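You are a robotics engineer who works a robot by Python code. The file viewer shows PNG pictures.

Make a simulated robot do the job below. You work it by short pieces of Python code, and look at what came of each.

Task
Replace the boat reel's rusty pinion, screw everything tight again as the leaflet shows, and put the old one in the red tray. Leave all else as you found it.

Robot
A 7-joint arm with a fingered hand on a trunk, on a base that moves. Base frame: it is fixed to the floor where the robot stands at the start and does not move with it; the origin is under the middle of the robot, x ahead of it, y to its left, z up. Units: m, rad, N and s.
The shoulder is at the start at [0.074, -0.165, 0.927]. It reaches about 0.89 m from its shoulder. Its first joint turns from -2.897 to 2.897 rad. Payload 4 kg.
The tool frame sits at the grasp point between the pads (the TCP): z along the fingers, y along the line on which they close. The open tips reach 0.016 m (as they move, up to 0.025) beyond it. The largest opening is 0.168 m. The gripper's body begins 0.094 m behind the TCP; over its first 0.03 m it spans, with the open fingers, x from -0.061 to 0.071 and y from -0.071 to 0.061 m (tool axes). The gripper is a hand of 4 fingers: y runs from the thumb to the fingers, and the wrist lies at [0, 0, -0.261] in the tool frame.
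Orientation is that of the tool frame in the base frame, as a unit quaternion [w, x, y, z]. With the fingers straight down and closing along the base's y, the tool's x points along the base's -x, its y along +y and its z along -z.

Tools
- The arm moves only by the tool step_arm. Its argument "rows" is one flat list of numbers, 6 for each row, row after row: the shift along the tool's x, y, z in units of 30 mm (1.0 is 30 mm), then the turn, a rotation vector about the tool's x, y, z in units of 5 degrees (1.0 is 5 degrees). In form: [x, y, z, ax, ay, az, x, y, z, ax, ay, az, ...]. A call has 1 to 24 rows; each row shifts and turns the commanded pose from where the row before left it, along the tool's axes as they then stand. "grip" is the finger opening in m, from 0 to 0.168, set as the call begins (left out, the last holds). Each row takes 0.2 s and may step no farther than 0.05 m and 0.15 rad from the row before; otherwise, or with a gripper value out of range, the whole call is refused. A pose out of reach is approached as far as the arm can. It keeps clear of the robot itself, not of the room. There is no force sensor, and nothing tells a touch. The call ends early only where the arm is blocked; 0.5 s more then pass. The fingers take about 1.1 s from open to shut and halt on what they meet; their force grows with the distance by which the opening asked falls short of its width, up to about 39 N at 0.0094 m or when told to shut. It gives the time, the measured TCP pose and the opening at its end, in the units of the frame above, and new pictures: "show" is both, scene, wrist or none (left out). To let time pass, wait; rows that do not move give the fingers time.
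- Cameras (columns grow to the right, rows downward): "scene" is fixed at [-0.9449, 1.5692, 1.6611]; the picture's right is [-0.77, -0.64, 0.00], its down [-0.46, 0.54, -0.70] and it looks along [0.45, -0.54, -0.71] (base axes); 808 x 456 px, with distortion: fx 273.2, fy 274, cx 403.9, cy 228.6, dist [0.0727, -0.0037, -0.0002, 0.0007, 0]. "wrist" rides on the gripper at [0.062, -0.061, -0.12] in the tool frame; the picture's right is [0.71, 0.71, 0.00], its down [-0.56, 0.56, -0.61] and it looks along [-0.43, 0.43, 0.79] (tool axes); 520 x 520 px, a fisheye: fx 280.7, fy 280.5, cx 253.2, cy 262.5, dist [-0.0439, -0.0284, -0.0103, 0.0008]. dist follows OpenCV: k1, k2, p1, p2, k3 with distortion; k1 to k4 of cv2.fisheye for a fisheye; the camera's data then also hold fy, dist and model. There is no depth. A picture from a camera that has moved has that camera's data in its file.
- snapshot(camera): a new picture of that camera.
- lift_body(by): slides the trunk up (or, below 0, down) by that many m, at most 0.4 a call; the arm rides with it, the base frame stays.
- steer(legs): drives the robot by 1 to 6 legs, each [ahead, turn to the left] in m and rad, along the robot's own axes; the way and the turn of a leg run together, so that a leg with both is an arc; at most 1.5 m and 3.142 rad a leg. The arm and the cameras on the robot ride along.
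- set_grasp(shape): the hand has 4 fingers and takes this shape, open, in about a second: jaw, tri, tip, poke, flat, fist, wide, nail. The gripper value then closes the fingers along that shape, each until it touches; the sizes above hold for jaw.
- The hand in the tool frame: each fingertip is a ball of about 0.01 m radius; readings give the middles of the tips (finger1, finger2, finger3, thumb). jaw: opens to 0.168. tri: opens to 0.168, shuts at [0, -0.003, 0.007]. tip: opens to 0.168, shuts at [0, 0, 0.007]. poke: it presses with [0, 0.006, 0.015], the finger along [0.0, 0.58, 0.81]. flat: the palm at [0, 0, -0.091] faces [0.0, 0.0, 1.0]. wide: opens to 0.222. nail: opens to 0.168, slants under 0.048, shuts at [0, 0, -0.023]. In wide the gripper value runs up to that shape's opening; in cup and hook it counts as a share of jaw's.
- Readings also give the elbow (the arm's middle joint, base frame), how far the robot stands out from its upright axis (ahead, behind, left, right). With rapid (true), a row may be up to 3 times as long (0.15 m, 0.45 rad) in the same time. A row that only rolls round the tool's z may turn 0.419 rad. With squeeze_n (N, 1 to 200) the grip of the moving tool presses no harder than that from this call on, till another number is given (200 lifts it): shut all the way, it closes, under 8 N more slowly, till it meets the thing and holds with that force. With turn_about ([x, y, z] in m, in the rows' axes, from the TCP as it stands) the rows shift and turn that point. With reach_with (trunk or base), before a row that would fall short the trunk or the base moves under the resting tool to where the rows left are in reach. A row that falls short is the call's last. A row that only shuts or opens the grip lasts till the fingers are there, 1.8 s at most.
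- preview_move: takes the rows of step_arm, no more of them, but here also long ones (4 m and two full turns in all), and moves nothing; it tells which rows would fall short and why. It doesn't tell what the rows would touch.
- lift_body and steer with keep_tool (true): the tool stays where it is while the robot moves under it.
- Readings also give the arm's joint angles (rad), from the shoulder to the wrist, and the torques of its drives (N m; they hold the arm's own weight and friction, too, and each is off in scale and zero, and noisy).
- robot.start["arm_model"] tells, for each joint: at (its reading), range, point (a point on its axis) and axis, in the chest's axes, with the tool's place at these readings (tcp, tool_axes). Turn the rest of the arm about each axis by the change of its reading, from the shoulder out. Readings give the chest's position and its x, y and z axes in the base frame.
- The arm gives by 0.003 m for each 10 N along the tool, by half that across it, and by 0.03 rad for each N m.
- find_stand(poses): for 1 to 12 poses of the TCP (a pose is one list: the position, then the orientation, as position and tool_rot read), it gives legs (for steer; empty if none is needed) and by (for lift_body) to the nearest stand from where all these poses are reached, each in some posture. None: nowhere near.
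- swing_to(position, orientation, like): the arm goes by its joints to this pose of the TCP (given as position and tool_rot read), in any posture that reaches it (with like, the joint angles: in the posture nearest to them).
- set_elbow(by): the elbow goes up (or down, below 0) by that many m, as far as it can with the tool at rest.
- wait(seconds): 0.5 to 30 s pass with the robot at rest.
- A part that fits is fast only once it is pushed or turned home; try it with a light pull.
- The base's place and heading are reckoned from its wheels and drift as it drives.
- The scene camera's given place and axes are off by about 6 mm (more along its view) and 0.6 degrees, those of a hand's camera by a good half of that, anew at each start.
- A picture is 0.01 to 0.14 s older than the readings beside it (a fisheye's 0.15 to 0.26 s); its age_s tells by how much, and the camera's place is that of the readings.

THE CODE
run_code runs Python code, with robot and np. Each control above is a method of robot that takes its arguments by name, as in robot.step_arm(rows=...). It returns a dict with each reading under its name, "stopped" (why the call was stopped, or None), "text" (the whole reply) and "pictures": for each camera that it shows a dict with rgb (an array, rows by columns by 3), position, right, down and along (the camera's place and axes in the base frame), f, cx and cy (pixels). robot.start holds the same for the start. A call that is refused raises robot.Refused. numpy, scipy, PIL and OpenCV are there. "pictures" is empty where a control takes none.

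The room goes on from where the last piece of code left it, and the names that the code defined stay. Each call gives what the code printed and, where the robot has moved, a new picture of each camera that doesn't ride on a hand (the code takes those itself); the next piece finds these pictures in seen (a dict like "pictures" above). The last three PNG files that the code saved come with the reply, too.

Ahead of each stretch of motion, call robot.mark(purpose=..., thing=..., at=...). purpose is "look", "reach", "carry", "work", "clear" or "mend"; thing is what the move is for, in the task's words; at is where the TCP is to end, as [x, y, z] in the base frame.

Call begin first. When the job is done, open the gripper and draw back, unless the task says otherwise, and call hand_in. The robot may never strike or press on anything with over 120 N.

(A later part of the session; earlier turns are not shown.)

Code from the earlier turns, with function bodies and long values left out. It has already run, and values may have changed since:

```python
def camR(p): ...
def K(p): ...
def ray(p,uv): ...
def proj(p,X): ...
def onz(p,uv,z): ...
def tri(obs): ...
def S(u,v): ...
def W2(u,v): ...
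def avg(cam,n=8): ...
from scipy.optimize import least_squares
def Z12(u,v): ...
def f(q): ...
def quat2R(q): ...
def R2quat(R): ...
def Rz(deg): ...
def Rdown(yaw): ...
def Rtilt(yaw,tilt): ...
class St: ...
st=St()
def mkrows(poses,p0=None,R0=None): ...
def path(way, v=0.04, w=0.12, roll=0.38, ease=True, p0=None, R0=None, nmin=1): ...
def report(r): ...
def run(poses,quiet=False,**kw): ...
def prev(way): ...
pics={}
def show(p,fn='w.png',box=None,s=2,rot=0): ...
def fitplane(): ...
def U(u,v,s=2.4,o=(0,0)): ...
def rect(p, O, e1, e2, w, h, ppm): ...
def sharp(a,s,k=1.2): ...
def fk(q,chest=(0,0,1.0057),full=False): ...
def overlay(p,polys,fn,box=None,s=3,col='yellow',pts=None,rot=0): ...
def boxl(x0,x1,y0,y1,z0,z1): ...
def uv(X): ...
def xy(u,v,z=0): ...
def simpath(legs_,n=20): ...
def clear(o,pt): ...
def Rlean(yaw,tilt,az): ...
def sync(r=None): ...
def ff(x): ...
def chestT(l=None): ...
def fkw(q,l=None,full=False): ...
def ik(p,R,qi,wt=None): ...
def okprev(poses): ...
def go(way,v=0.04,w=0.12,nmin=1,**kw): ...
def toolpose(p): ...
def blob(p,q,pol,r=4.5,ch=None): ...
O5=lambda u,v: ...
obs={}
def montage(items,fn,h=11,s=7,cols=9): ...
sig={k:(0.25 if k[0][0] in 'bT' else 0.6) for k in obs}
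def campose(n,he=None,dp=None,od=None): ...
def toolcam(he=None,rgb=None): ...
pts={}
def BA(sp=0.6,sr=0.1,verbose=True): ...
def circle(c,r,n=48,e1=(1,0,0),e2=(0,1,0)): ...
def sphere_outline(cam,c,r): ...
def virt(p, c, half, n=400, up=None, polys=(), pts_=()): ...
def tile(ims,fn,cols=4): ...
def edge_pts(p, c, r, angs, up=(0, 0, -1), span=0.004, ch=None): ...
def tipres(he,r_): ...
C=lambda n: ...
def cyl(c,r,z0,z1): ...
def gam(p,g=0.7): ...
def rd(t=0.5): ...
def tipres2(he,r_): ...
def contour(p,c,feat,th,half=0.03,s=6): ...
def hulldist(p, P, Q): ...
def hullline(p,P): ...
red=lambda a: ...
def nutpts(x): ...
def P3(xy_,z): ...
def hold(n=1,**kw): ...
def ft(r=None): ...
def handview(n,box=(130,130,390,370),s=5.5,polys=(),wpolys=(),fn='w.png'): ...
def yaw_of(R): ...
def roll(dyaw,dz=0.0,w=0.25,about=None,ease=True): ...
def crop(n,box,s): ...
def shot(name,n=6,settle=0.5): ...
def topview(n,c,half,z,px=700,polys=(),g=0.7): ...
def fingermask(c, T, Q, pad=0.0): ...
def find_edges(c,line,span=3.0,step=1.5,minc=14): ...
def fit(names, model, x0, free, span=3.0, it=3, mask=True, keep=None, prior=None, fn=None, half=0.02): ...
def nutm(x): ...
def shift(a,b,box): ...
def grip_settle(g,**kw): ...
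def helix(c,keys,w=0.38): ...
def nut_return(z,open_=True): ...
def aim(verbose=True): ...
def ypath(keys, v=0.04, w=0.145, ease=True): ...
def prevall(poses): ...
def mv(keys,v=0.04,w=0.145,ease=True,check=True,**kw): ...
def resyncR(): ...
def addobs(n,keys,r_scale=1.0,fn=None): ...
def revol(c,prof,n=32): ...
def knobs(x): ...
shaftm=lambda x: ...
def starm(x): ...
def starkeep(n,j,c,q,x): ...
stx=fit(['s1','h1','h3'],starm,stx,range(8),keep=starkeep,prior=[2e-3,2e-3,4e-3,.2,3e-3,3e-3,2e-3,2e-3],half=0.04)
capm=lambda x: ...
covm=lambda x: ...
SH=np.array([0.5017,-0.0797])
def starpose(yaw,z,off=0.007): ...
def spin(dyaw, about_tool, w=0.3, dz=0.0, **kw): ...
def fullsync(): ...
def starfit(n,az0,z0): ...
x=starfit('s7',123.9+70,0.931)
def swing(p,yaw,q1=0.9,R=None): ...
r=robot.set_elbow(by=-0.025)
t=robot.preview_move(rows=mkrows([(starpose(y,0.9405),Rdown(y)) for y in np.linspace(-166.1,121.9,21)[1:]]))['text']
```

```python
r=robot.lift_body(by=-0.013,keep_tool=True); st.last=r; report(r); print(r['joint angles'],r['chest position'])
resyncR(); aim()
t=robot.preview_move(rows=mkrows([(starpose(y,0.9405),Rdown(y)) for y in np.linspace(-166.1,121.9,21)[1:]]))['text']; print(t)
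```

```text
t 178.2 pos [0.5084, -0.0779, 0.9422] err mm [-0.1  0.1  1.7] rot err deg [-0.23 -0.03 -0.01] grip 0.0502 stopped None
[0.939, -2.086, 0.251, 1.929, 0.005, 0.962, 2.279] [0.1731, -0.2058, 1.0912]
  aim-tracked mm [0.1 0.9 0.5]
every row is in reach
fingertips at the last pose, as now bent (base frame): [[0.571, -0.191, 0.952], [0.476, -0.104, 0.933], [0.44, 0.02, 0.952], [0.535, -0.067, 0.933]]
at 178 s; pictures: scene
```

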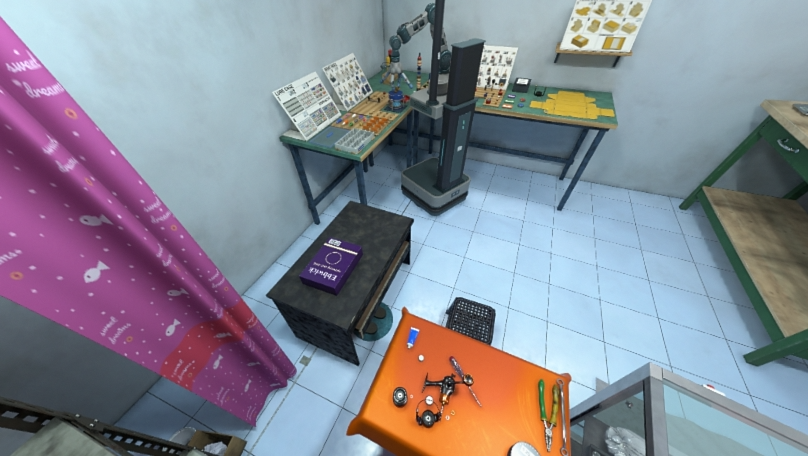

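```python
r=mv([(starpose(-166.1,0.940),-166.1)],quiet=True)
r=grip_settle(0.0,squeeze_n=8); report(r); ft()
r=spin(144,[-0.007,0,0],w=0.25,dz=0.0005,rapid=True); report(r); ft()
p=shot('s8',4); report(st.last)
tile([handview('s8',(130,130,390,370),2.9),topview('s8',SH,0.05,0.9305,700)],'w.png',2)
```

```text
t 182.7 pos [0.5093, -0.082, 0.9402] err mm [ 0.8 -4.   0.2] rot err deg [-0.33 -0.16 -0.23] grip 0.0243 stopped None
  tips mm [[98.3, 0.1, 4.9], [0.2, 14.2, 7.5], [-97.5, 0.6, 4.8], [-0.4, -24.0, 3.5]] q7 2.272 tq [-3.05, -3.34, -16.98, -6.87, -1.63, -0.8, 0.0]
t 185.2 pos [0.4981, -0.0728, 0.9415] err mm [2.9 4.3 1. ] rot err deg [ 0.74 -0.38 -0.05] grip 0.0237 stopped None
  tips mm [[96.9, 0.4, 4.9], [0.2, 14.2, 7.5], [-97.5, 0.6, 4.8], [-0.4, -24.0, 3.5]] q7 -0.138 tq [0.31, -1.49, -9.76, -1.51, -0.6, 1.66, -0.02]
t 185.7 pos [0.4981, -0.0727, 0.9415] err mm [2.9 4.4 1. ] rot err deg [ 0.74 -0.38 -0.27] grip 0.0238 stopped None
at 186 s; pictures: scene, w.png
```

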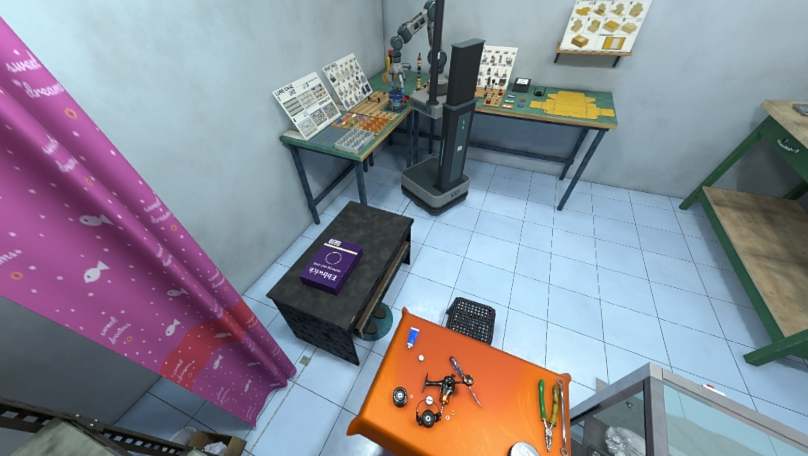

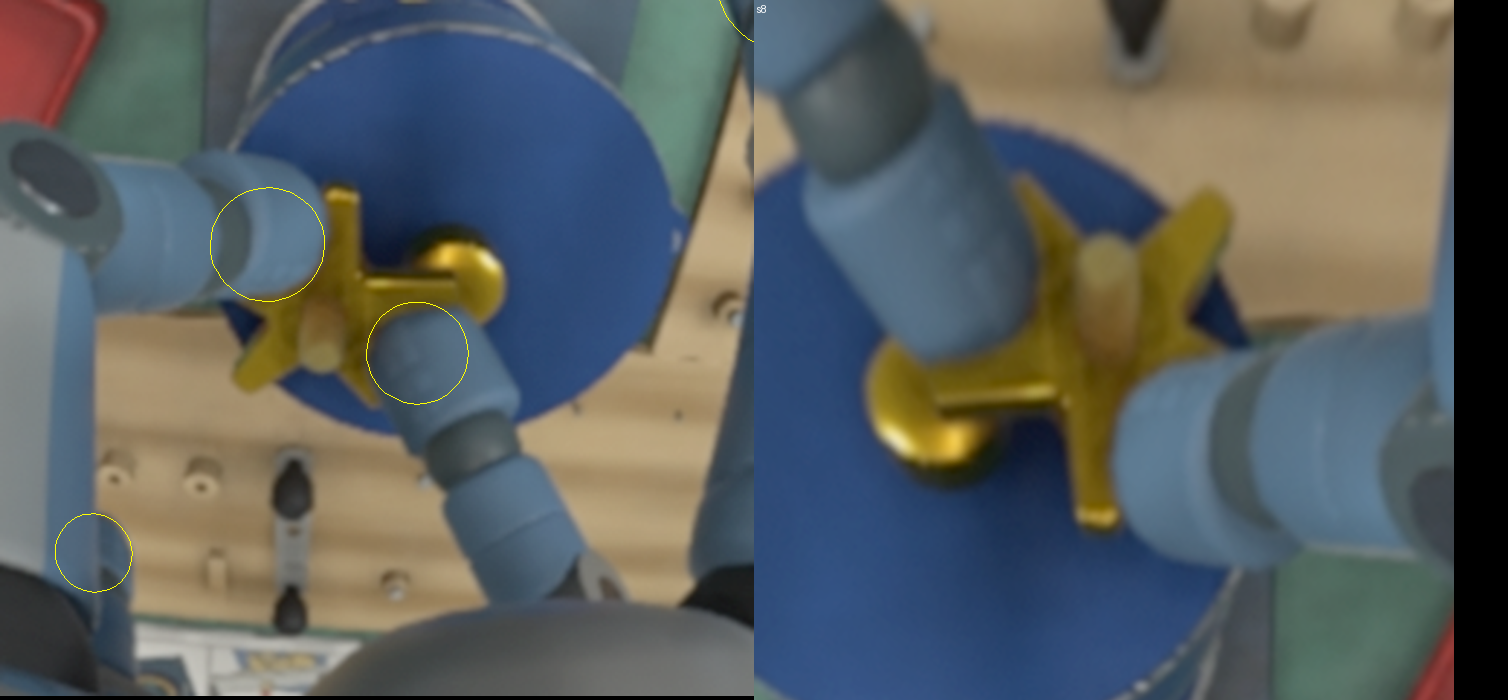

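```python
r=run([(st.p+st.R[:,1]*0.004,st.R)],quiet=True)
r=spin(144,[-0.007,-0.004,0],w=0.27,dz=0.003,rapid=True); report(r); ft(); aim()
p=shot('s9',4); report(st.last)
x=starfit('s9',st.yaw,0.932); print(x[:3],np.degrees(x[3])%72,fit.rms)
tile([handview('s9',(130,130,390,370),2.9),fit.ims[0]],'w.png',2)
```

```text
t 188.9 pos [0.5007, -0.0879, 0.9429] err mm [-1.3 -0.1 -0.6] rot err deg [ 0.21  0.14 -0.05] grip 0.0217 stopped None
  tips mm [[96.9, 0.4, 4.9], [0.3, 12.1, 7.2], [-97.5, 0.6, 4.8], [0.4, -23.6, 5.1]] q7 -2.669 tq [0.74, 0.28, -10.93, -6.7, 0.6, -0.7, -0.03]
  aim-tracked mm [ 0.3  0.1 -0.5]
t 189.4 pos [0.5005, -0.0879, 0.9431] err mm [-1.5 -0.1 -0.4] rot err deg [0.17 0.3  0.2 ] grip 0.0217 stopped None
[ 0.5072 -0.0809  0.9392] 50.067319693086475 0.3738513974292914
at 189 s; pictures: scene, w.png
```

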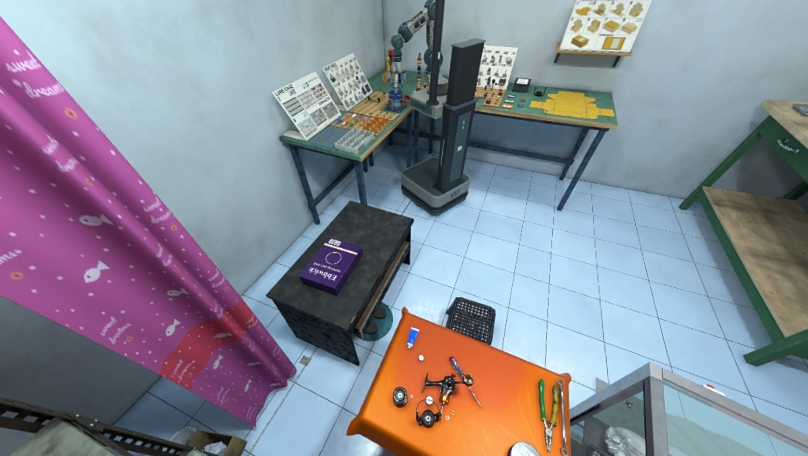

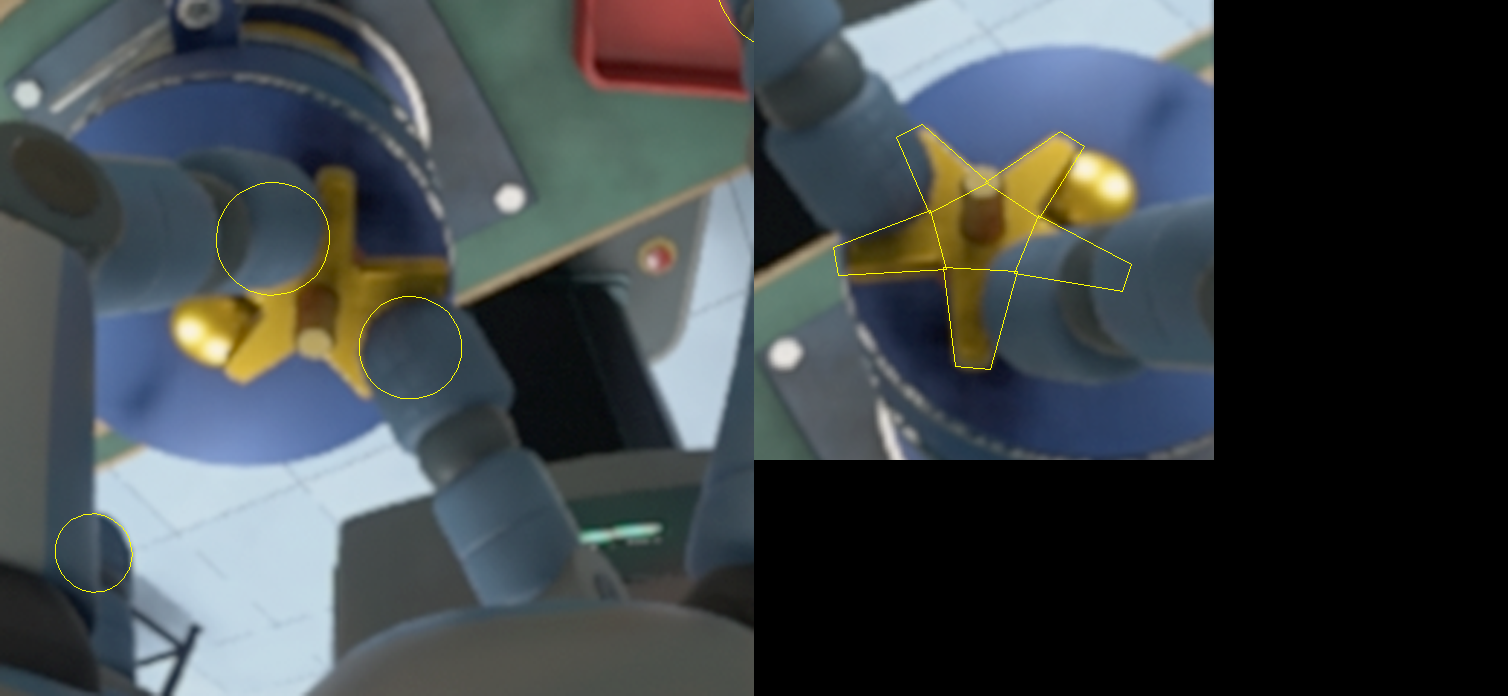

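```python
B9=lambda u,v:U(u,v,2.9,(130,130))
cand={'s2':B9(371,349),'s5':B9(340,375),'s6':B9(352,362),'s8':B9(320,357),'s9':B9(315,343)}
X,res=tri([(C(n),q) for n,q in cand.items()]); print(X,res)
for n,q in cand.items(): obs['shaft',n]=q; sig['shaft',n]=0.5
it=addobs('s9',['boltBR','boltFR'])+addobs('s5',['T2'])+addobs('s6',['T3'])+addobs('s8',['T3','T2'])
BA(verbose=False); print(pts['shaft'])
def starfit(n,az0,z0):
    x=stx.copy(); x[2]=z0; x[3]=np.radians(az0); x[:2]=pts['shaft'][:2]
    return fit([n],starm,x,[2,3],keep=starkeep,half=0.04,span=5)
ims=[]
for n,az in(('s2',-72.9),('s5',51.9),('s8',50),('s9',50)):
    x=starfit(n,az,0.931); print(n,x[2],np.degrees(x[3])%72,fit.rms); ims+=fit.ims
tile(ims,'w.png',2)
```

```text
[ 0.5024 -0.0799  0.9455] [array([-0.1,  0.3]), array([-0.6,  1.5]), array([1.3, 0.6]), array([ 0.9, -1. ]), array([ 0.3, -1.3])]
cost 65.6 408 he [-3.27  1.65 -1.34 -0.33 -0.1   0.18] sd [0.38 0.36 0.49 0.08 0.08 0.07] od [-0.92 -0.38  0.08]
[ 0.5024 -0.0797  0.9454]
s2 0.9307302631630324 70.6911271656395 0.3589230523891729
s5 0.9311266615163897 52.484157169829075 0.36447684344415165
s8 0.9307792809461617 49.490269414514664 0.36870303668737847
s9 0.932258016140034 49.63987990202128 0.4247319269576906
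at 189 s; pictures: w.png
```

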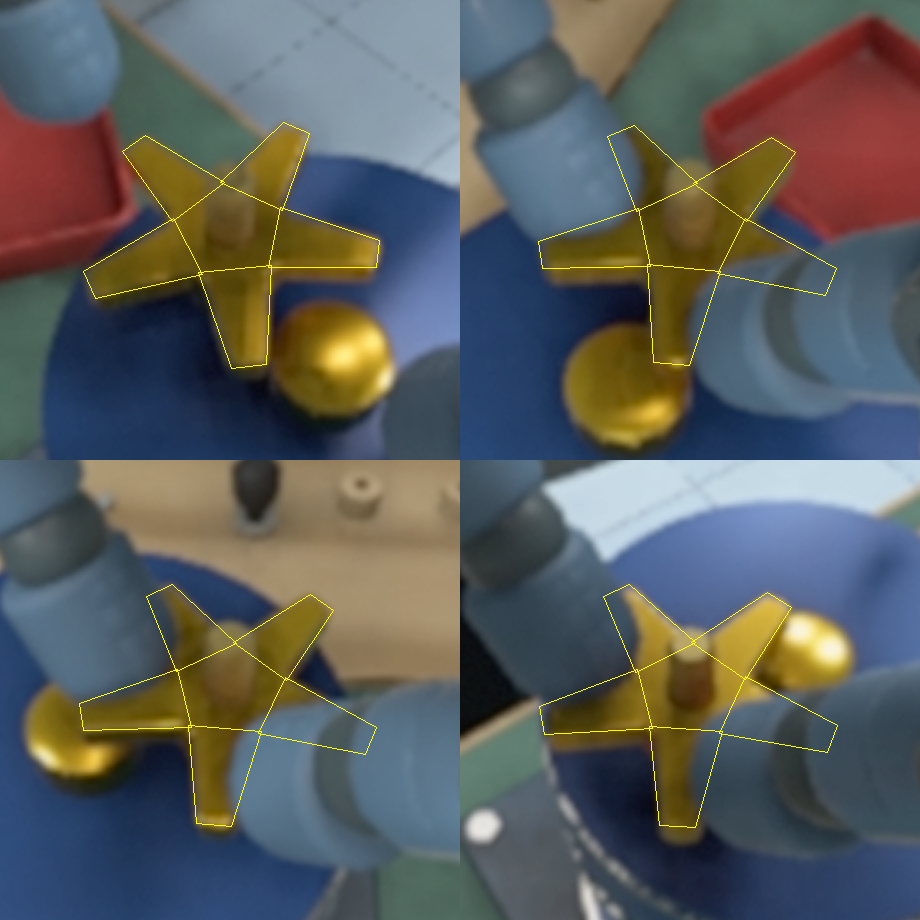

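```python
SH=pts['shaft'][:2].copy()
def crankpose(az,z,rad=0.0255):
    f=np.array(st.last['fingertips'][1]); b=P3(SH+rad*np.array([np.cos(np.radians(az)),np.sin(np.radians(az))]),z); return b-Rdown(st.yaw)@f
r=hold(grip=0.036,quiet=True); resyncR()
f2=np.array([0,0.0695,0.007]); b=lambda z:P3(SH+0.0255*np.array([np.cos(np.radians(229.6)),np.sin(np.radians(229.6))]),z)-Rdown(st.yaw)@f2
r=mv([(P3(st.p,0.968),st.yaw,0.015)],quiet=True)
r=mv([(b(0.961),st.yaw,0.015)],grip=0.12,quiet=True); rd(); ft()
r=mv([(crankpose(229.6,0.945),st.yaw,0.01),(crankpose(229.6,0.9342),st.yaw,0.005)]); 
def crank(az0,daz,z0,z1,step=22.5,rad=0.0255):
    n=int(np.ceil(abs(daz)/step)); P=[(crankpose(az0+daz*k/n,z0+(z1-z0)*k/n,rad),Rdown(st.yaw)) for k in range(1,n+1)]
    prevall(P[:17]); return run(P)
r=crank(229.6,180,0.9342,0.9345); ft()
p=shot('s10',4); x=starfit('s10',49.6+180-5,0.933); print(x[2],np.degrees(x[3])%72,fit.rms)
tile([handview('s10',(130,130,390,370),2.9),fit.ims[0]],'w.png',2)
```

```text
tips mm [[124.8, 0.0, -11.6], [0.1, 69.1, 7.1], [-123.8, 0.4, -11.5], [-0.4, -70.5, 6.7]] q7 -2.744 tq [-0.43, -0.07, -12.16, -6.01, 0.05, -0.07, 0.0]
t 194.6 pos [0.5445, -0.0626, 0.9409] err mm [ 0.  -0.  -0.4] rot err deg [0.21 0.14 0.2 ] grip 0.1207 stopped None
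t 196.7 pos [0.5773, -0.0236, 0.9411] err mm [-0.2  0.1 -0.5] rot err deg [0.21 0.14 0.2 ] grip 0.1187 stopped None
  tips mm [[124.8, 0.0, -11.6], [0.4, 66.1, 6.3], [-123.8, 0.4, -11.5], [-0.4, -70.5, 6.7]] q7 -2.758 tq [-0.15, 0.37, -15.54, -5.84, -0.33, 0.16, 0.11]
0.9327760869638659 8.918031747041852 0.25774902937706656
at 198 s; pictures: scene, w.png
```

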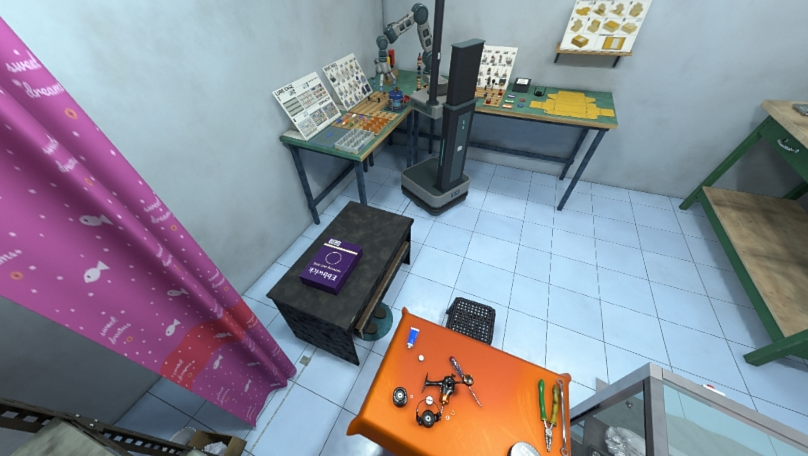

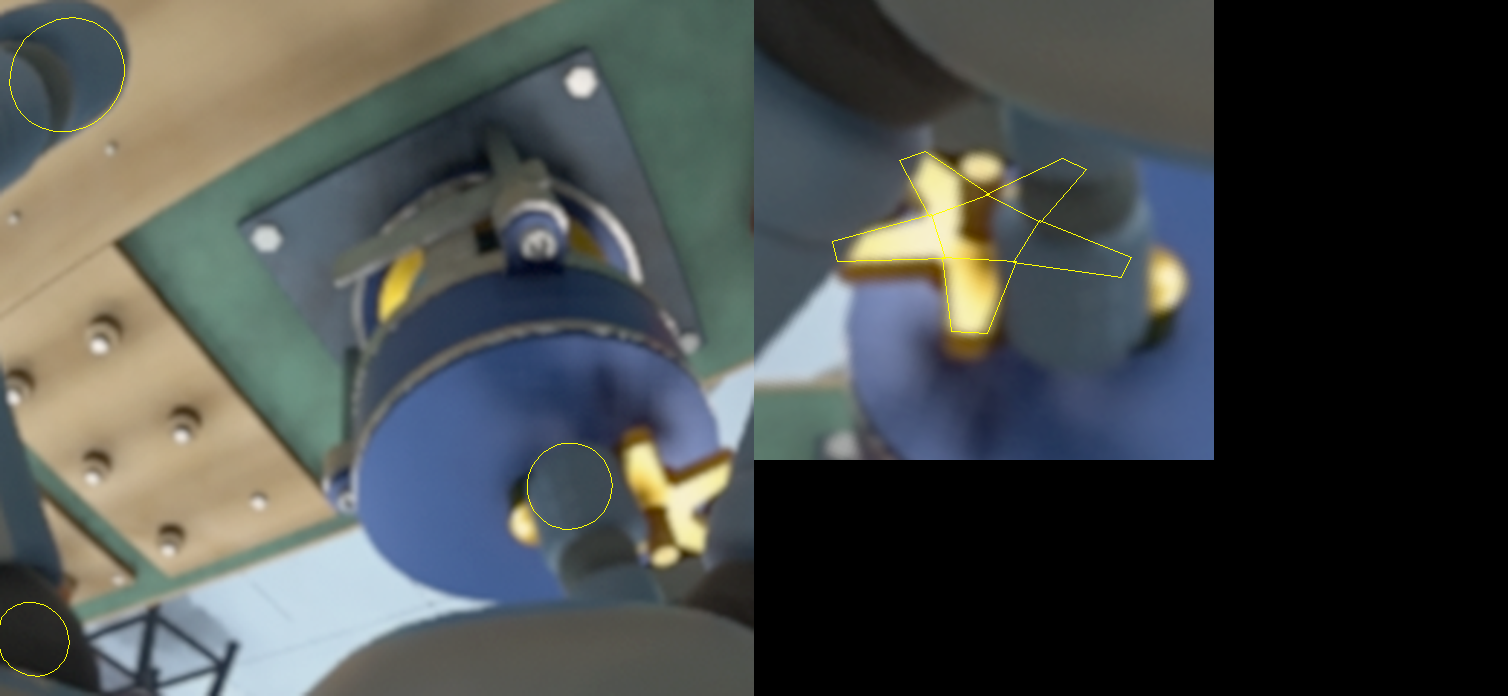

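```python
r=crank(49.6,720,0.9345,0.9365); ft()
p=shot('s11',4); x=starfit('s11',8.9,0.935); print(x[2],np.degrees(x[3])%72,fit.rms); star_tot=411+175+720
tile([crop('s10',(290,250,400,345),6.5),crop('s11',(290,250,400,345),6.5)],'w.png',2)
print('arm',shift('s10','s11',(340,274,358,292)),'shaft',shift('s10','s11',(352,316,367,327)))
```

```text
t 205.4 pos [0.5752, -0.0253, 0.9435] err mm [-0.7 -0.6  0. ] rot err deg [0.21 0.14 0.05] grip 0.1204 stopped None
  tips mm [[124.8, 0.0, -11.6], [-0.5, 68.4, 7.3], [-123.8, 0.4, -11.5], [-0.4, -70.5, 6.7]] q7 -2.756 tq [-0.3, 0.51, -14.71, -5.94, -0.15, -0.02, 0.05]
0.9346309007507827 15.82221503815719 0.2692349520658581
arm [-6.21 -1.92] shaft [0.31 1.18]
at 206 s; pictures: scene, w.png
```

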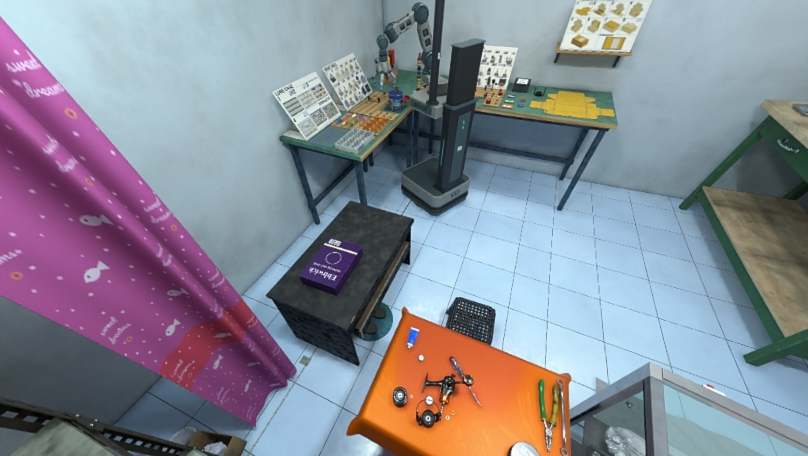

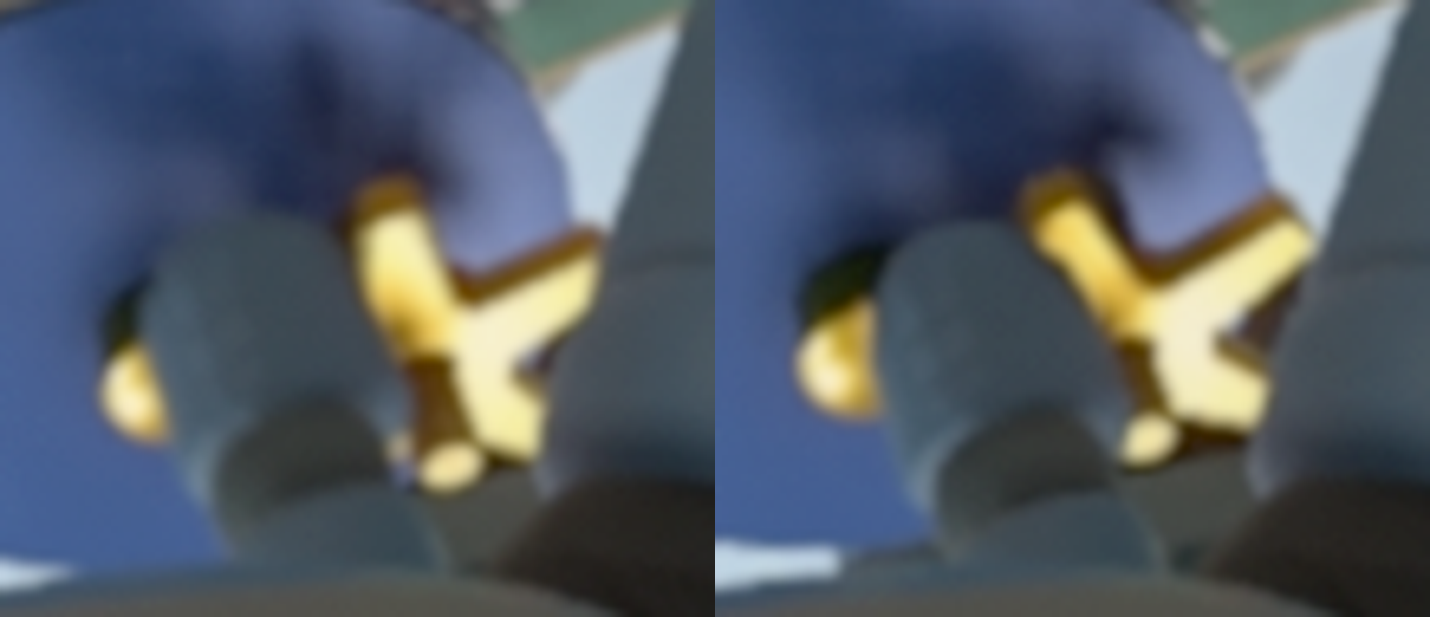

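```python
r=crank(49.6,720,0.9365,0.938); ft()
p=shot('s12',4); x=starfit('s12',15,0.936); print(x[2],np.degrees(x[3])%72,fit.rms); star_tot+=720
tile([crop('s11',(290,250,400,345),6.5),crop('s12',(290,250,400,345),6.5)],'w.png',2)
print('arm',shift('s11','s12',(354,280,382,298)),'shaft',shift('s11','s12',(350,312,364,325)))
```

```text
t 213.1 pos [0.5772, -0.023, 0.9445] err mm [-0.1  1.6 -0.8] rot err deg [0.06 0.1  0.2 ] grip 0.1207 stopped None
  tips mm [[124.8, 0.0, -11.6], [-0.5, 68.4, 7.3], [-123.8, 0.4, -11.5], [-0.4, -70.5, 6.7]] q7 -2.759 tq [0.2, -0.01, -15.34, -5.9, -0.08, -0.01, -0.02]
0.9345908310469876 11.319004852373176 0.2545156333807199
arm [1.7  1.65] shaft [0.22 0.51]
at 214 s; pictures: scene, w.png
```

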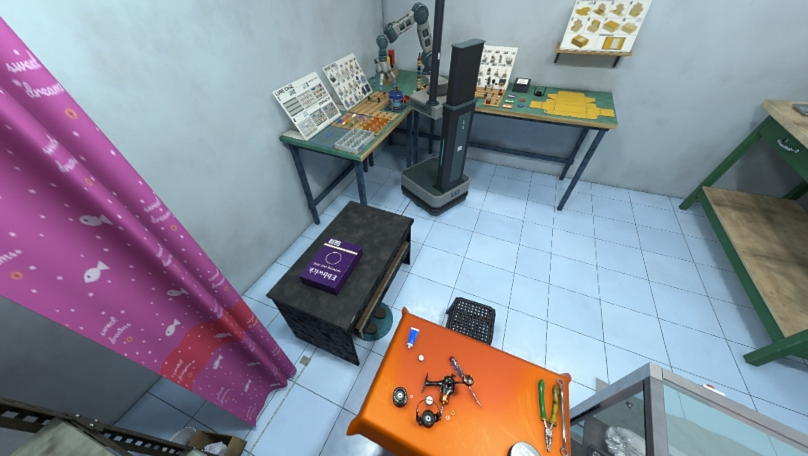

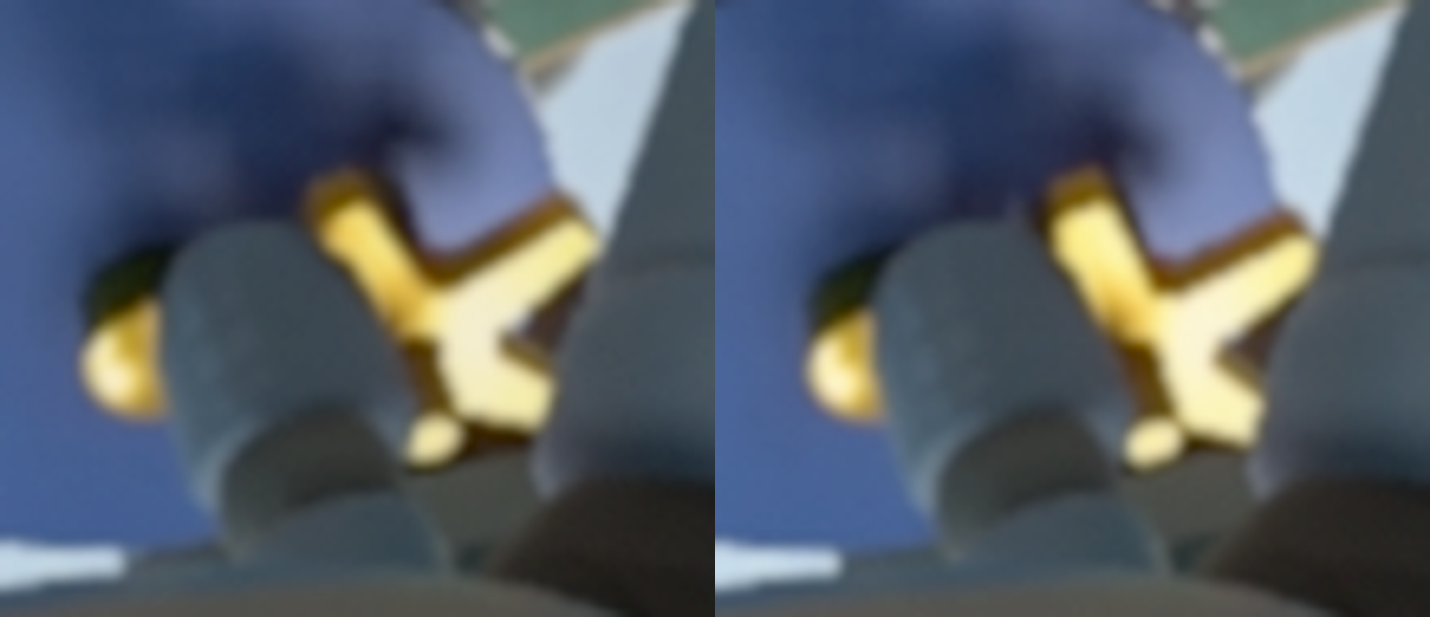

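```python
for n in('h4','h5'):
    obs['pg2',n]=blob(pics[n],proj(C(n),pts['pg2']),1,7,ch=(-1,0,1.2)); sig['pg2',n]=0.4
    obs['P1',n]=blob(pics[n],proj(C(n),pts['P1']),1,8,ch=(-1,0,1.2)); sig['P1',n]=0.4
addobs('h4',['T3']); addobs('s10',['boltBR','boltBL']); addobs('s12',['boltBR','boltBL']); BA(verbose=False); print(pts['pg2'],pts['P1'],pts['shaft'])
g=pts['pg2']; ims=[virt(gam(C(n)),g-[0,0,0.004],0.016,460,polys=cyl(g,0.003,0.8165,g[2])+cyl(g,0.0062,0.809,0.8165)) for n in('h5','c0')]
robot.mark(purpose='reach',thing='the drag star',at=[float(SH[0]),float(SH[1]),0.939])
r=mv([(P3(st.p,0.972),st.yaw,0.015)],quiet=True)
r=mv([(starpose(83.3,0.966),83.3,0.02)],grip=0.052,quiet=True)
r=mv([(starpose(83.3,0.9385),83.3,0.01)]); ft()
r=grip_settle(0.0,squeeze_n=10); report(r); ft()
p=shot('s13',4,settle=0)
ims.append(handview('s13',(170,150,350,330),2.55)); tile(ims,'w.png',3)
```

```text
cost 68.0 444 he [-3.41  1.63 -1.33 -0.32 -0.09  0.18] sd [0.35 0.34 0.49 0.08 0.07 0.07] od [-0.93 -0.34  0.08]
[0.7168 0.0387 0.8188] [0.6459 0.0206 0.8108] [ 0.5024 -0.0798  0.9455]
t 217.7 pos [0.5024, -0.0868, 0.9387] err mm [ 0.8 -0.1  0.2] rot err deg [-0.24  0.1   0.21] grip 0.0522 stopped None
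  tips mm [[124.2, 0.0, -12.6], [0.3, 34.9, 6.8], [-124.0, 0.3, -13.1], [0.1, -34.4, 5.4]] q7 -1.995 tq [0.41, -0.15, -10.41, -5.57, 0.04, -0.1, 0.02]
t 220.3 pos [0.5021, -0.0866, 0.9385] err mm [0.5 0.1 0. ] rot err deg [-0.24  0.1   0.21] grip 0.0226 stopped None
  tips mm [[102.5, 0.6, 1.6], [0.4, 19.0, 5.9], [-106.2, 0.7, 1.6], [0.2, -19.4, 6.0]] q7 -1.995 tq [0.51, 0.54, -10.31, -5.72, 0.2, 0.02, 0.01]
at 220 s; pictures: scene, w.png
```

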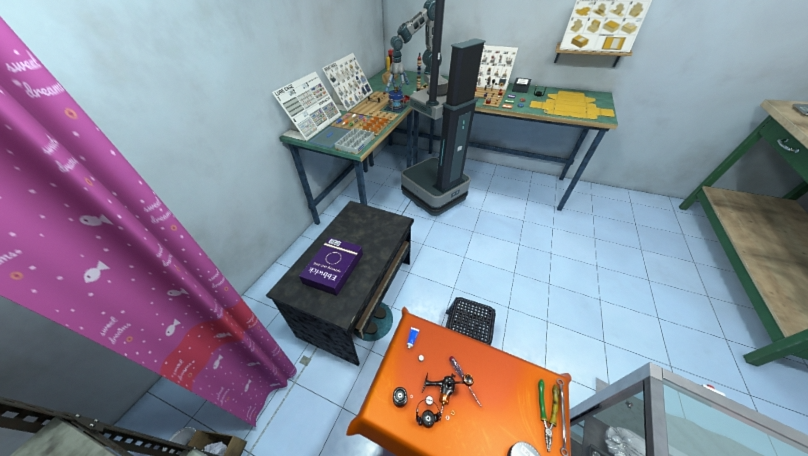

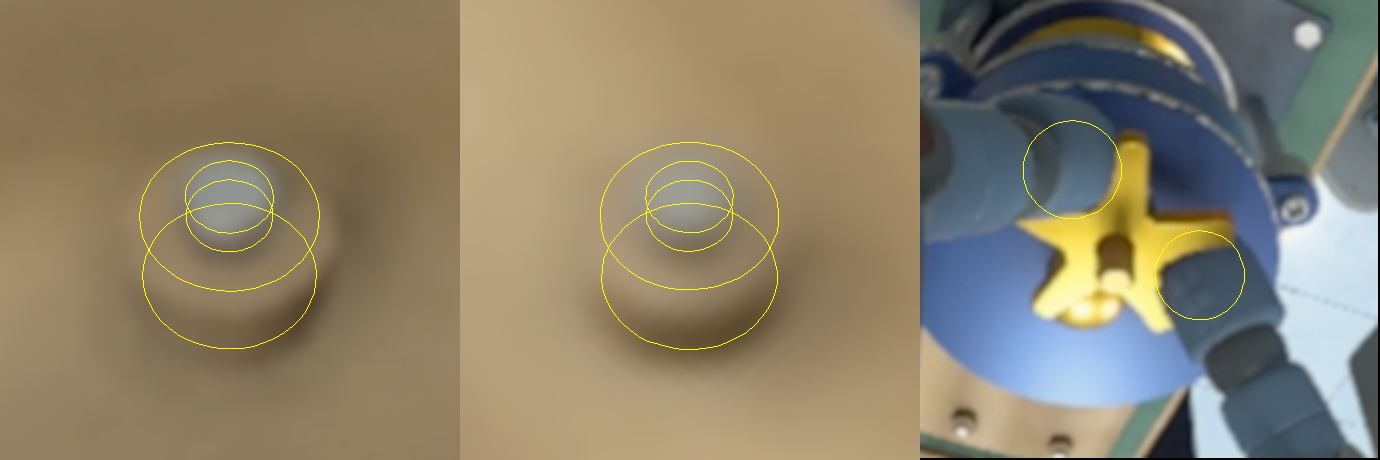

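```python
robot.mark(purpose='carry',thing='the drag star, to its peg on the board',at=[0.717,0.039,0.826])
r=mv([(st.p+[0,0,0.006],83.3,0.003),(st.p+[0,0,0.022],83.3,0.005),(st.p+[0,0,0.04],83.3,0.009)]); ft()
p=shot('s14',6); report(st.last)
tile([handview('s13',(130,130,390,370),2.9),handview('s14',(130,130,390,370),2.9)],'w.png',2)
```

```text
t 222.7 pos [0.4999, -0.0873, 0.9784] err mm [-1.7 -0.6 -0.1] rot err deg [-0.24  0.1   0.21] grip 0.0225 stopped None
  tips mm [[98.1, 0.3, 5.8], [0.4, 19.0, 5.9], [-109.1, -0.2, 0.2], [-0.2, -19.0, 5.7]] q7 -1.991 tq [-0.65, 0.58, -9.5, -6.54, -0.14, -0.06, -0.04]
t 223.2 pos [0.5, -0.0871, 0.9783] err mm [-1.6 -0.4 -0.2] rot err deg [-0.24  0.1   0.21] grip 0.0225 stopped None
at 223 s; pictures: scene, w.png
```

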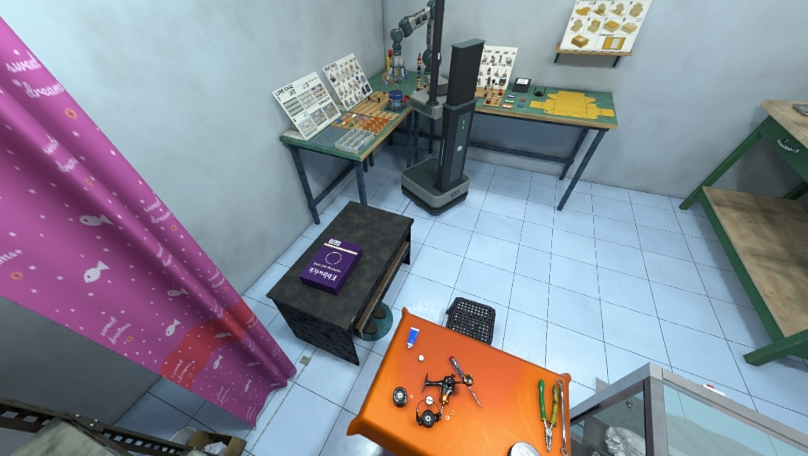

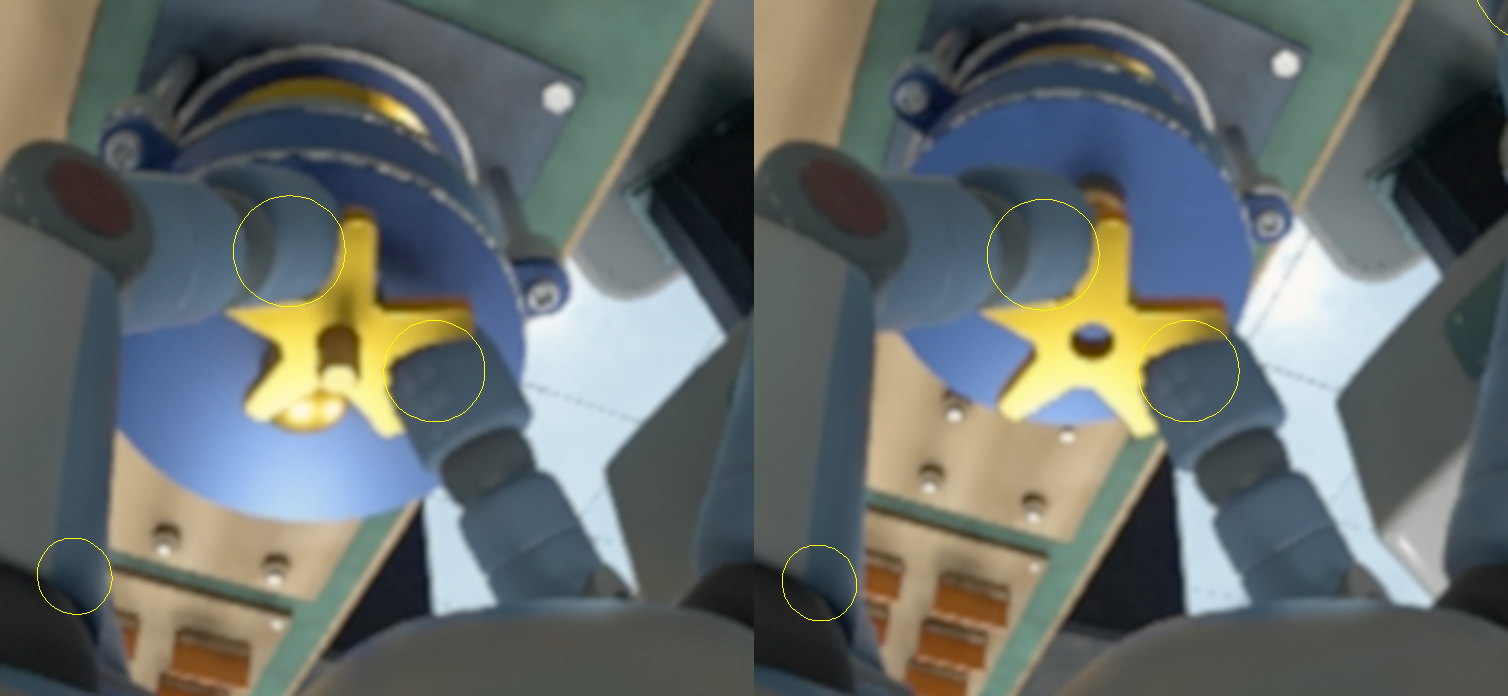

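```python
def hole_in_hand(n,ztool,r0=0.004,guess=(-0.0068,0.0005)):
    c=toolcam(rgb=pics[n]['rgb']); c['tcp']=np.zeros(3); c['Rt']=np.eye(3); pics['_t']=dict(pics[n]); 
    x=np.array([guess[0],guess[1],r0])
    for k in range(3):
        q=find_edges(c,circle((x[0],x[1],ztool),x[2]),2.5,1.0)
        x=least_squares(lambda y:hulldist(c,circle((y[0],y[1],ztool),y[2]),q),x,loss='cauchy',f_scale=0.4,x_scale=1e-3).x
    return x,virt(gam(c),(x[0],x[1],ztool),0.015,460,up=(0,0,-1),polys=[circle((x[0],x[1],ztool),x[2])])
x,im=hole_in_hand('s14',0.0039); print(x); star_tool=np.array([x[0],x[1],0.0039])
Y=-42.8; tgt=P3(pts['pg2'],0)-Rdown(Y)@np.r_[star_tool[:2],0]
r=mv([(P3(0.4*st.p+0.6*tgt,0.975),20),(P3(tgt,0.92),-30),(P3(tgt,0.86),Y,0.03),(P3(tgt,0.8365),Y,0.01)]); ft()
p=shot('s15',6); report(st.last); addobs('s15',[])
c=C('s15'); hole=c['tcp']+c['Rt']@star_tool; print('hole-peg mm',(hole-pts['pg2'])*1000)
tile([im,handview('s15',(60,60,460,360),2.4,wpolys=[circle(pts['P1'],0.003),circle(pts['T3'],0.0025),circle(pts['pg2'],0.003)])],'w.png',2)
```

```text
[-0.0069 -0.0004  0.0042]
t 227.6 pos [0.7129, 0.0426, 0.8373] err mm [ 0.8 -1.1  0.8] rot err deg [-0.11  0.04 -0.02] grip 0.0225 stopped None
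  tips mm [[98.1, 0.3, 5.8], [0.4, 19.0, 5.9], [-110.1, 0.2, -1.3], [-0.2, -19.0, 5.7]] q7 -0.073 tq [-0.33, 0.53, -22.34, -5.75, -0.07, -0.08, -0.03]
t 228.1 pos [0.713, 0.0428, 0.8372] err mm [ 0.9 -0.9  0.7] rot err deg [-0.11  0.04 -0.02] grip 0.0225 stopped None
hole-peg mm [ 0.6598 -0.9727 14.4092]
at 228 s; pictures: scene, w.png
```

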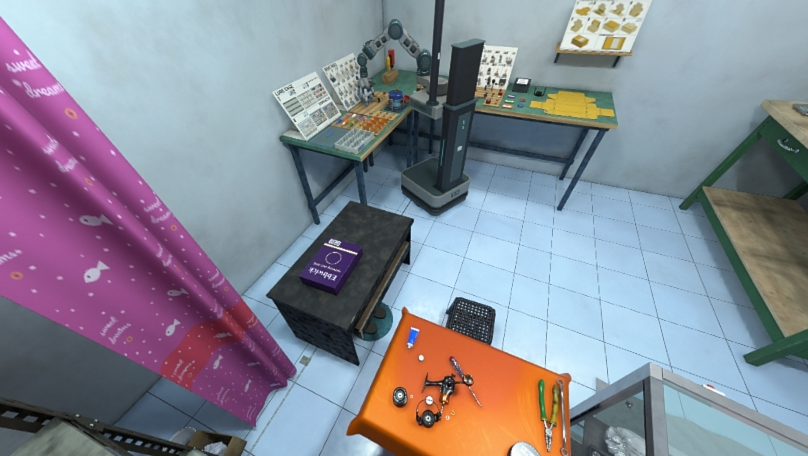

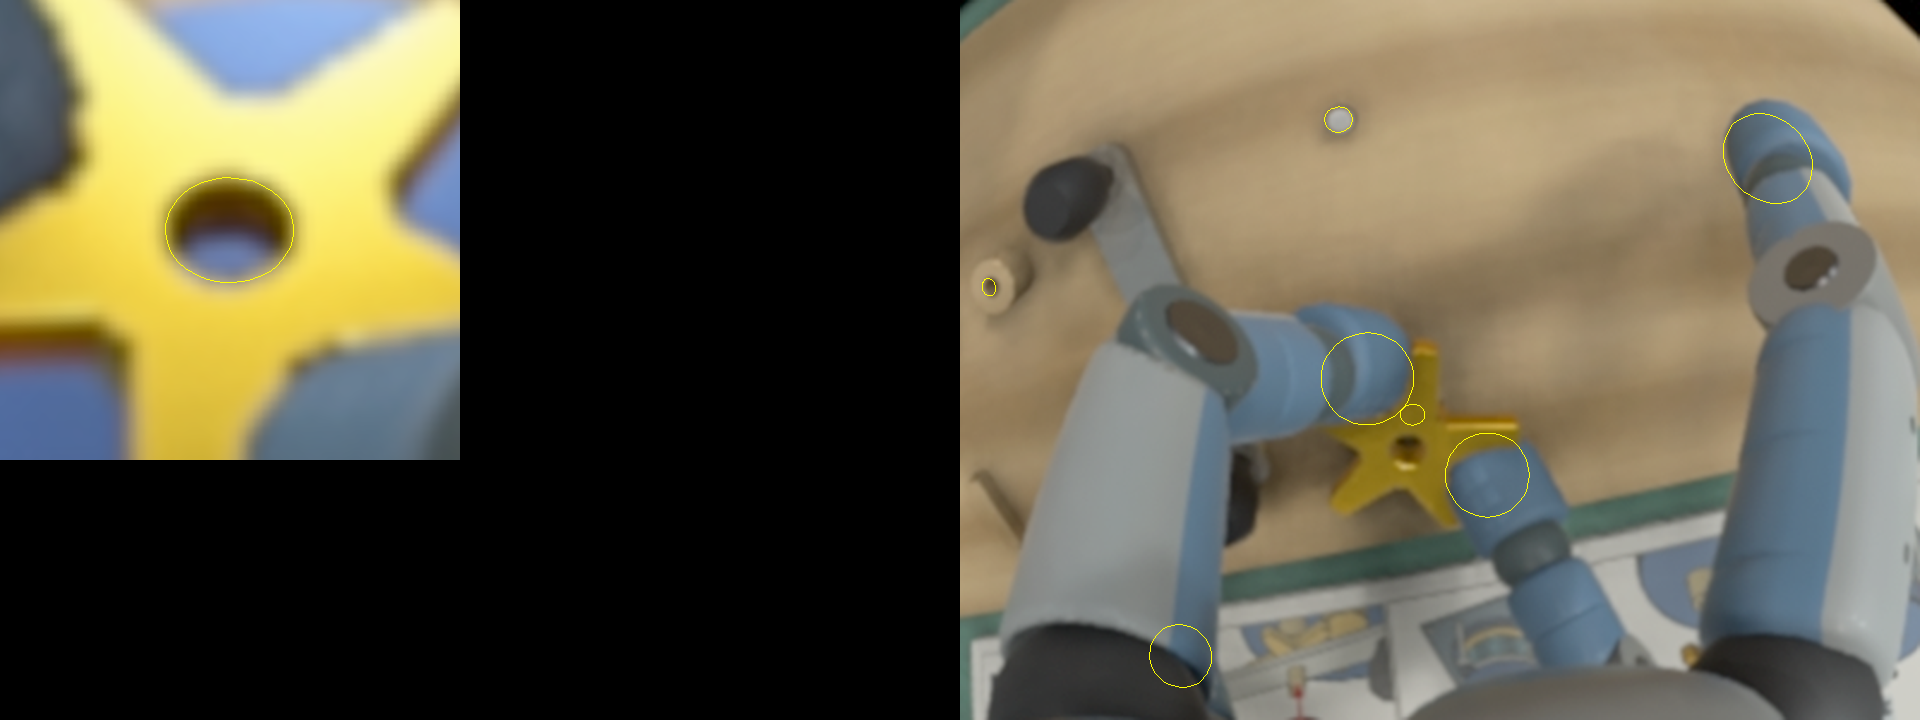

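```python
t2=st.p+np.array([-0.0006,0.0009,0])
r=mv([(P3(t2,0.831),Y,0.004),(P3(t2,0.8258),Y,0.002)]); ft()
p=shot('s16',4); report(st.last)
robot.mark(purpose='clear',thing='the drag star',at=[float(t2[0]),float(t2[1]),0.88])
r=hold(grip=0.04); ft()
p=shot('s17',4); report(st.last)
tile([handview('s16',(170,150,350,330),4),handview('s17',(170,150,350,330),4)],'w.png',2)
```

```text
t 229.6 pos [0.7124, 0.0445, 0.8272] err mm [ 0.9 -0.1  1.4] rot err deg [-0.11  0.04 -0.02] grip 0.0214 stopped None
  tips mm [[98.1, 0.3, 5.8], [0.1, 19.0, 7.3], [-110.1, 0.2, -1.3], [-0.2, -19.0, 5.7]] q7 -0.07 tq [-0.19, -1.24, -21.86, -4.63, -0.51, 0.13, -0.04]
t 230.1 pos [0.7122, 0.0443, 0.8272] err mm [ 0.7 -0.3  1.4] rot err deg [-0.11  0.04 -0.02] grip 0.021 stopped None
t 231.5 pos [0.7106, 0.044, 0.8266] err mm [-0.9 -0.6  0.8] rot err deg [-0.11  0.04 -0.02] grip 0.0404 stopped None
  tips mm [[122.7, -0.3, -11.8], [0.4, 31.1, 7.1], [-121.4, -0.8, -10.1], [-0.4, -30.0, 8.2]] q7 -0.07 tq [-0.11, 0.49, -22.78, -5.39, -0.09, 0.01, -0.02]
t 232.0 pos [0.7107, 0.044, 0.8267] err mm [-0.8 -0.6  0.9] rot err deg [-0.11  0.04 -0.02] grip 0.0404 stopped None
at 232 s; pictures: scene, w.png
```

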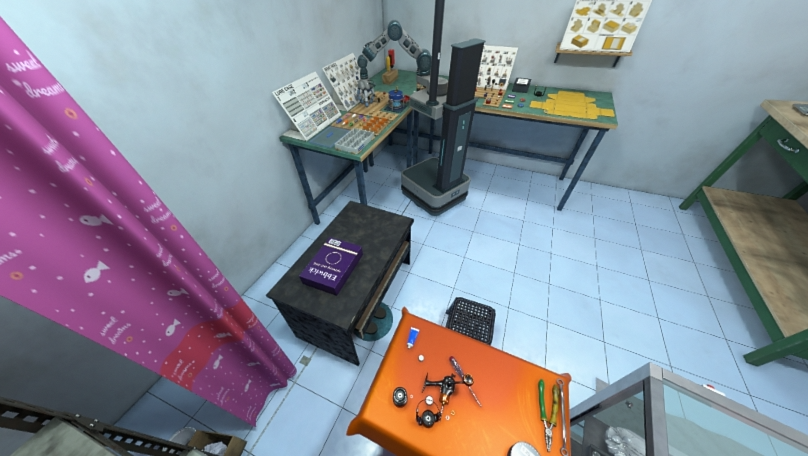

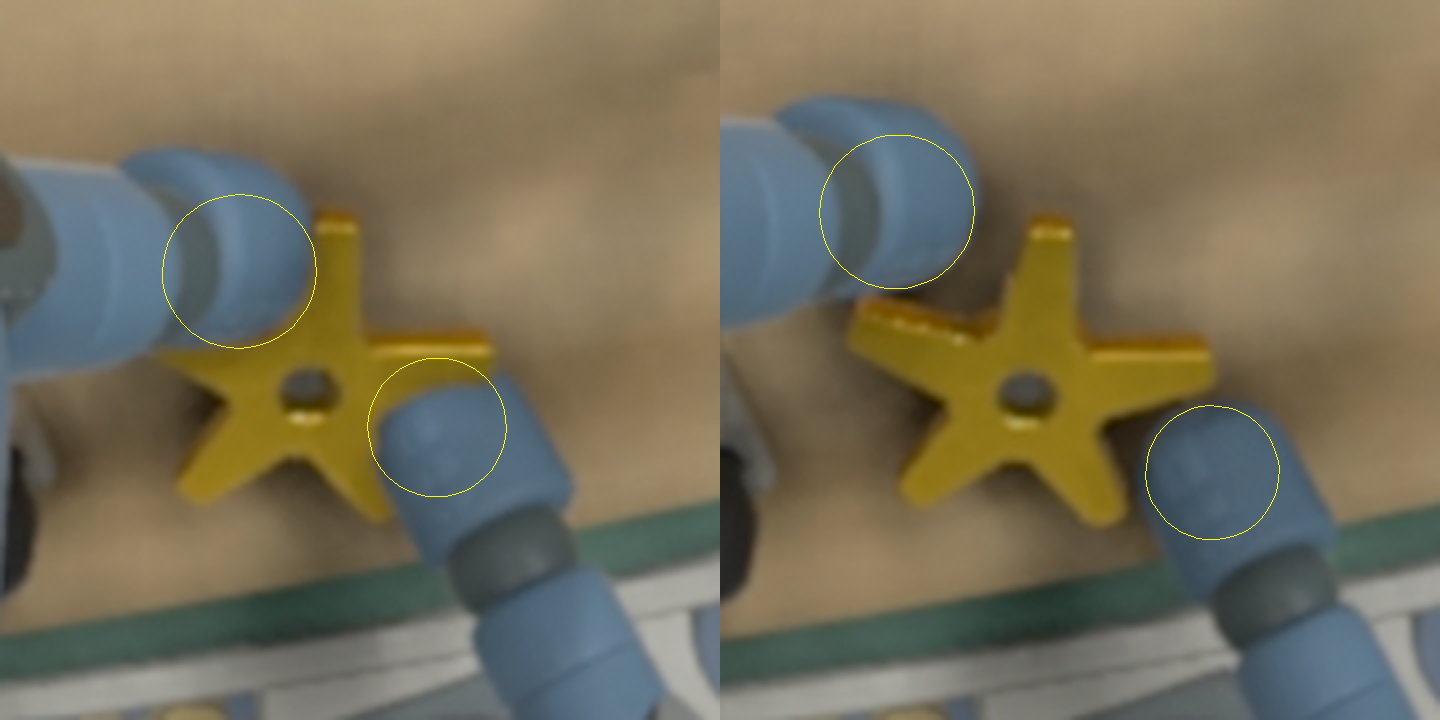

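```python
STARP=dict(p=np.array(st.last['position']),yaw=Y)
yt,res=tri([(C('c1'),U(73,912)),(C('a1'),U(68,724))]); print('yellow top',yt,res)
yb,res=tri([(C('c1'),U(117,790)),(C('a1'),U(97,629))]); print('yellow bottom',yb,res)
yh,res=tri([(C('c1'),U(133,768)),(C('a1'),U(106,610)),(C('c0'),W2(10,396)),(C('b1'),U(17,472))]); print('hole',yh,res)
rh,res=tri([(C('c1'),U(77,773)),(C('a1'),U(61,613))]); print('red hole',rh,res)
ims=[virt(gam(C(n)),(0.945,-0.49,0.92),0.13,740) for n in('c1','a1')]; tile(ims,'w.png',2)
print('first axis',chestT()[0]+chestT()[1]@[0.06,0,0])
```

```text
yellow top [ 0.9029 -0.4286  0.9946] [array([-0.1, -1.2]), array([-0. ,  0.9])]
yellow bottom [ 0.9099 -0.4361  0.8944] [array([ 0.1, -0.2]), array([-0.1,  0.1])]
hole [ 0.9149 -0.4369  0.8695] [array([-0.1, -0.6]), array([ 0.2, -0.1]), array([ 0. , -0.2]), array([-0.3,  1. ])]
red hole [ 0.9374 -0.5131  0.873 ] [array([ 0.2, -0.5]), array([-0.2,  0.4])]
first axis [ 0.2321 -0.2174  1.0892]
at 232 s; pictures: w.png
```

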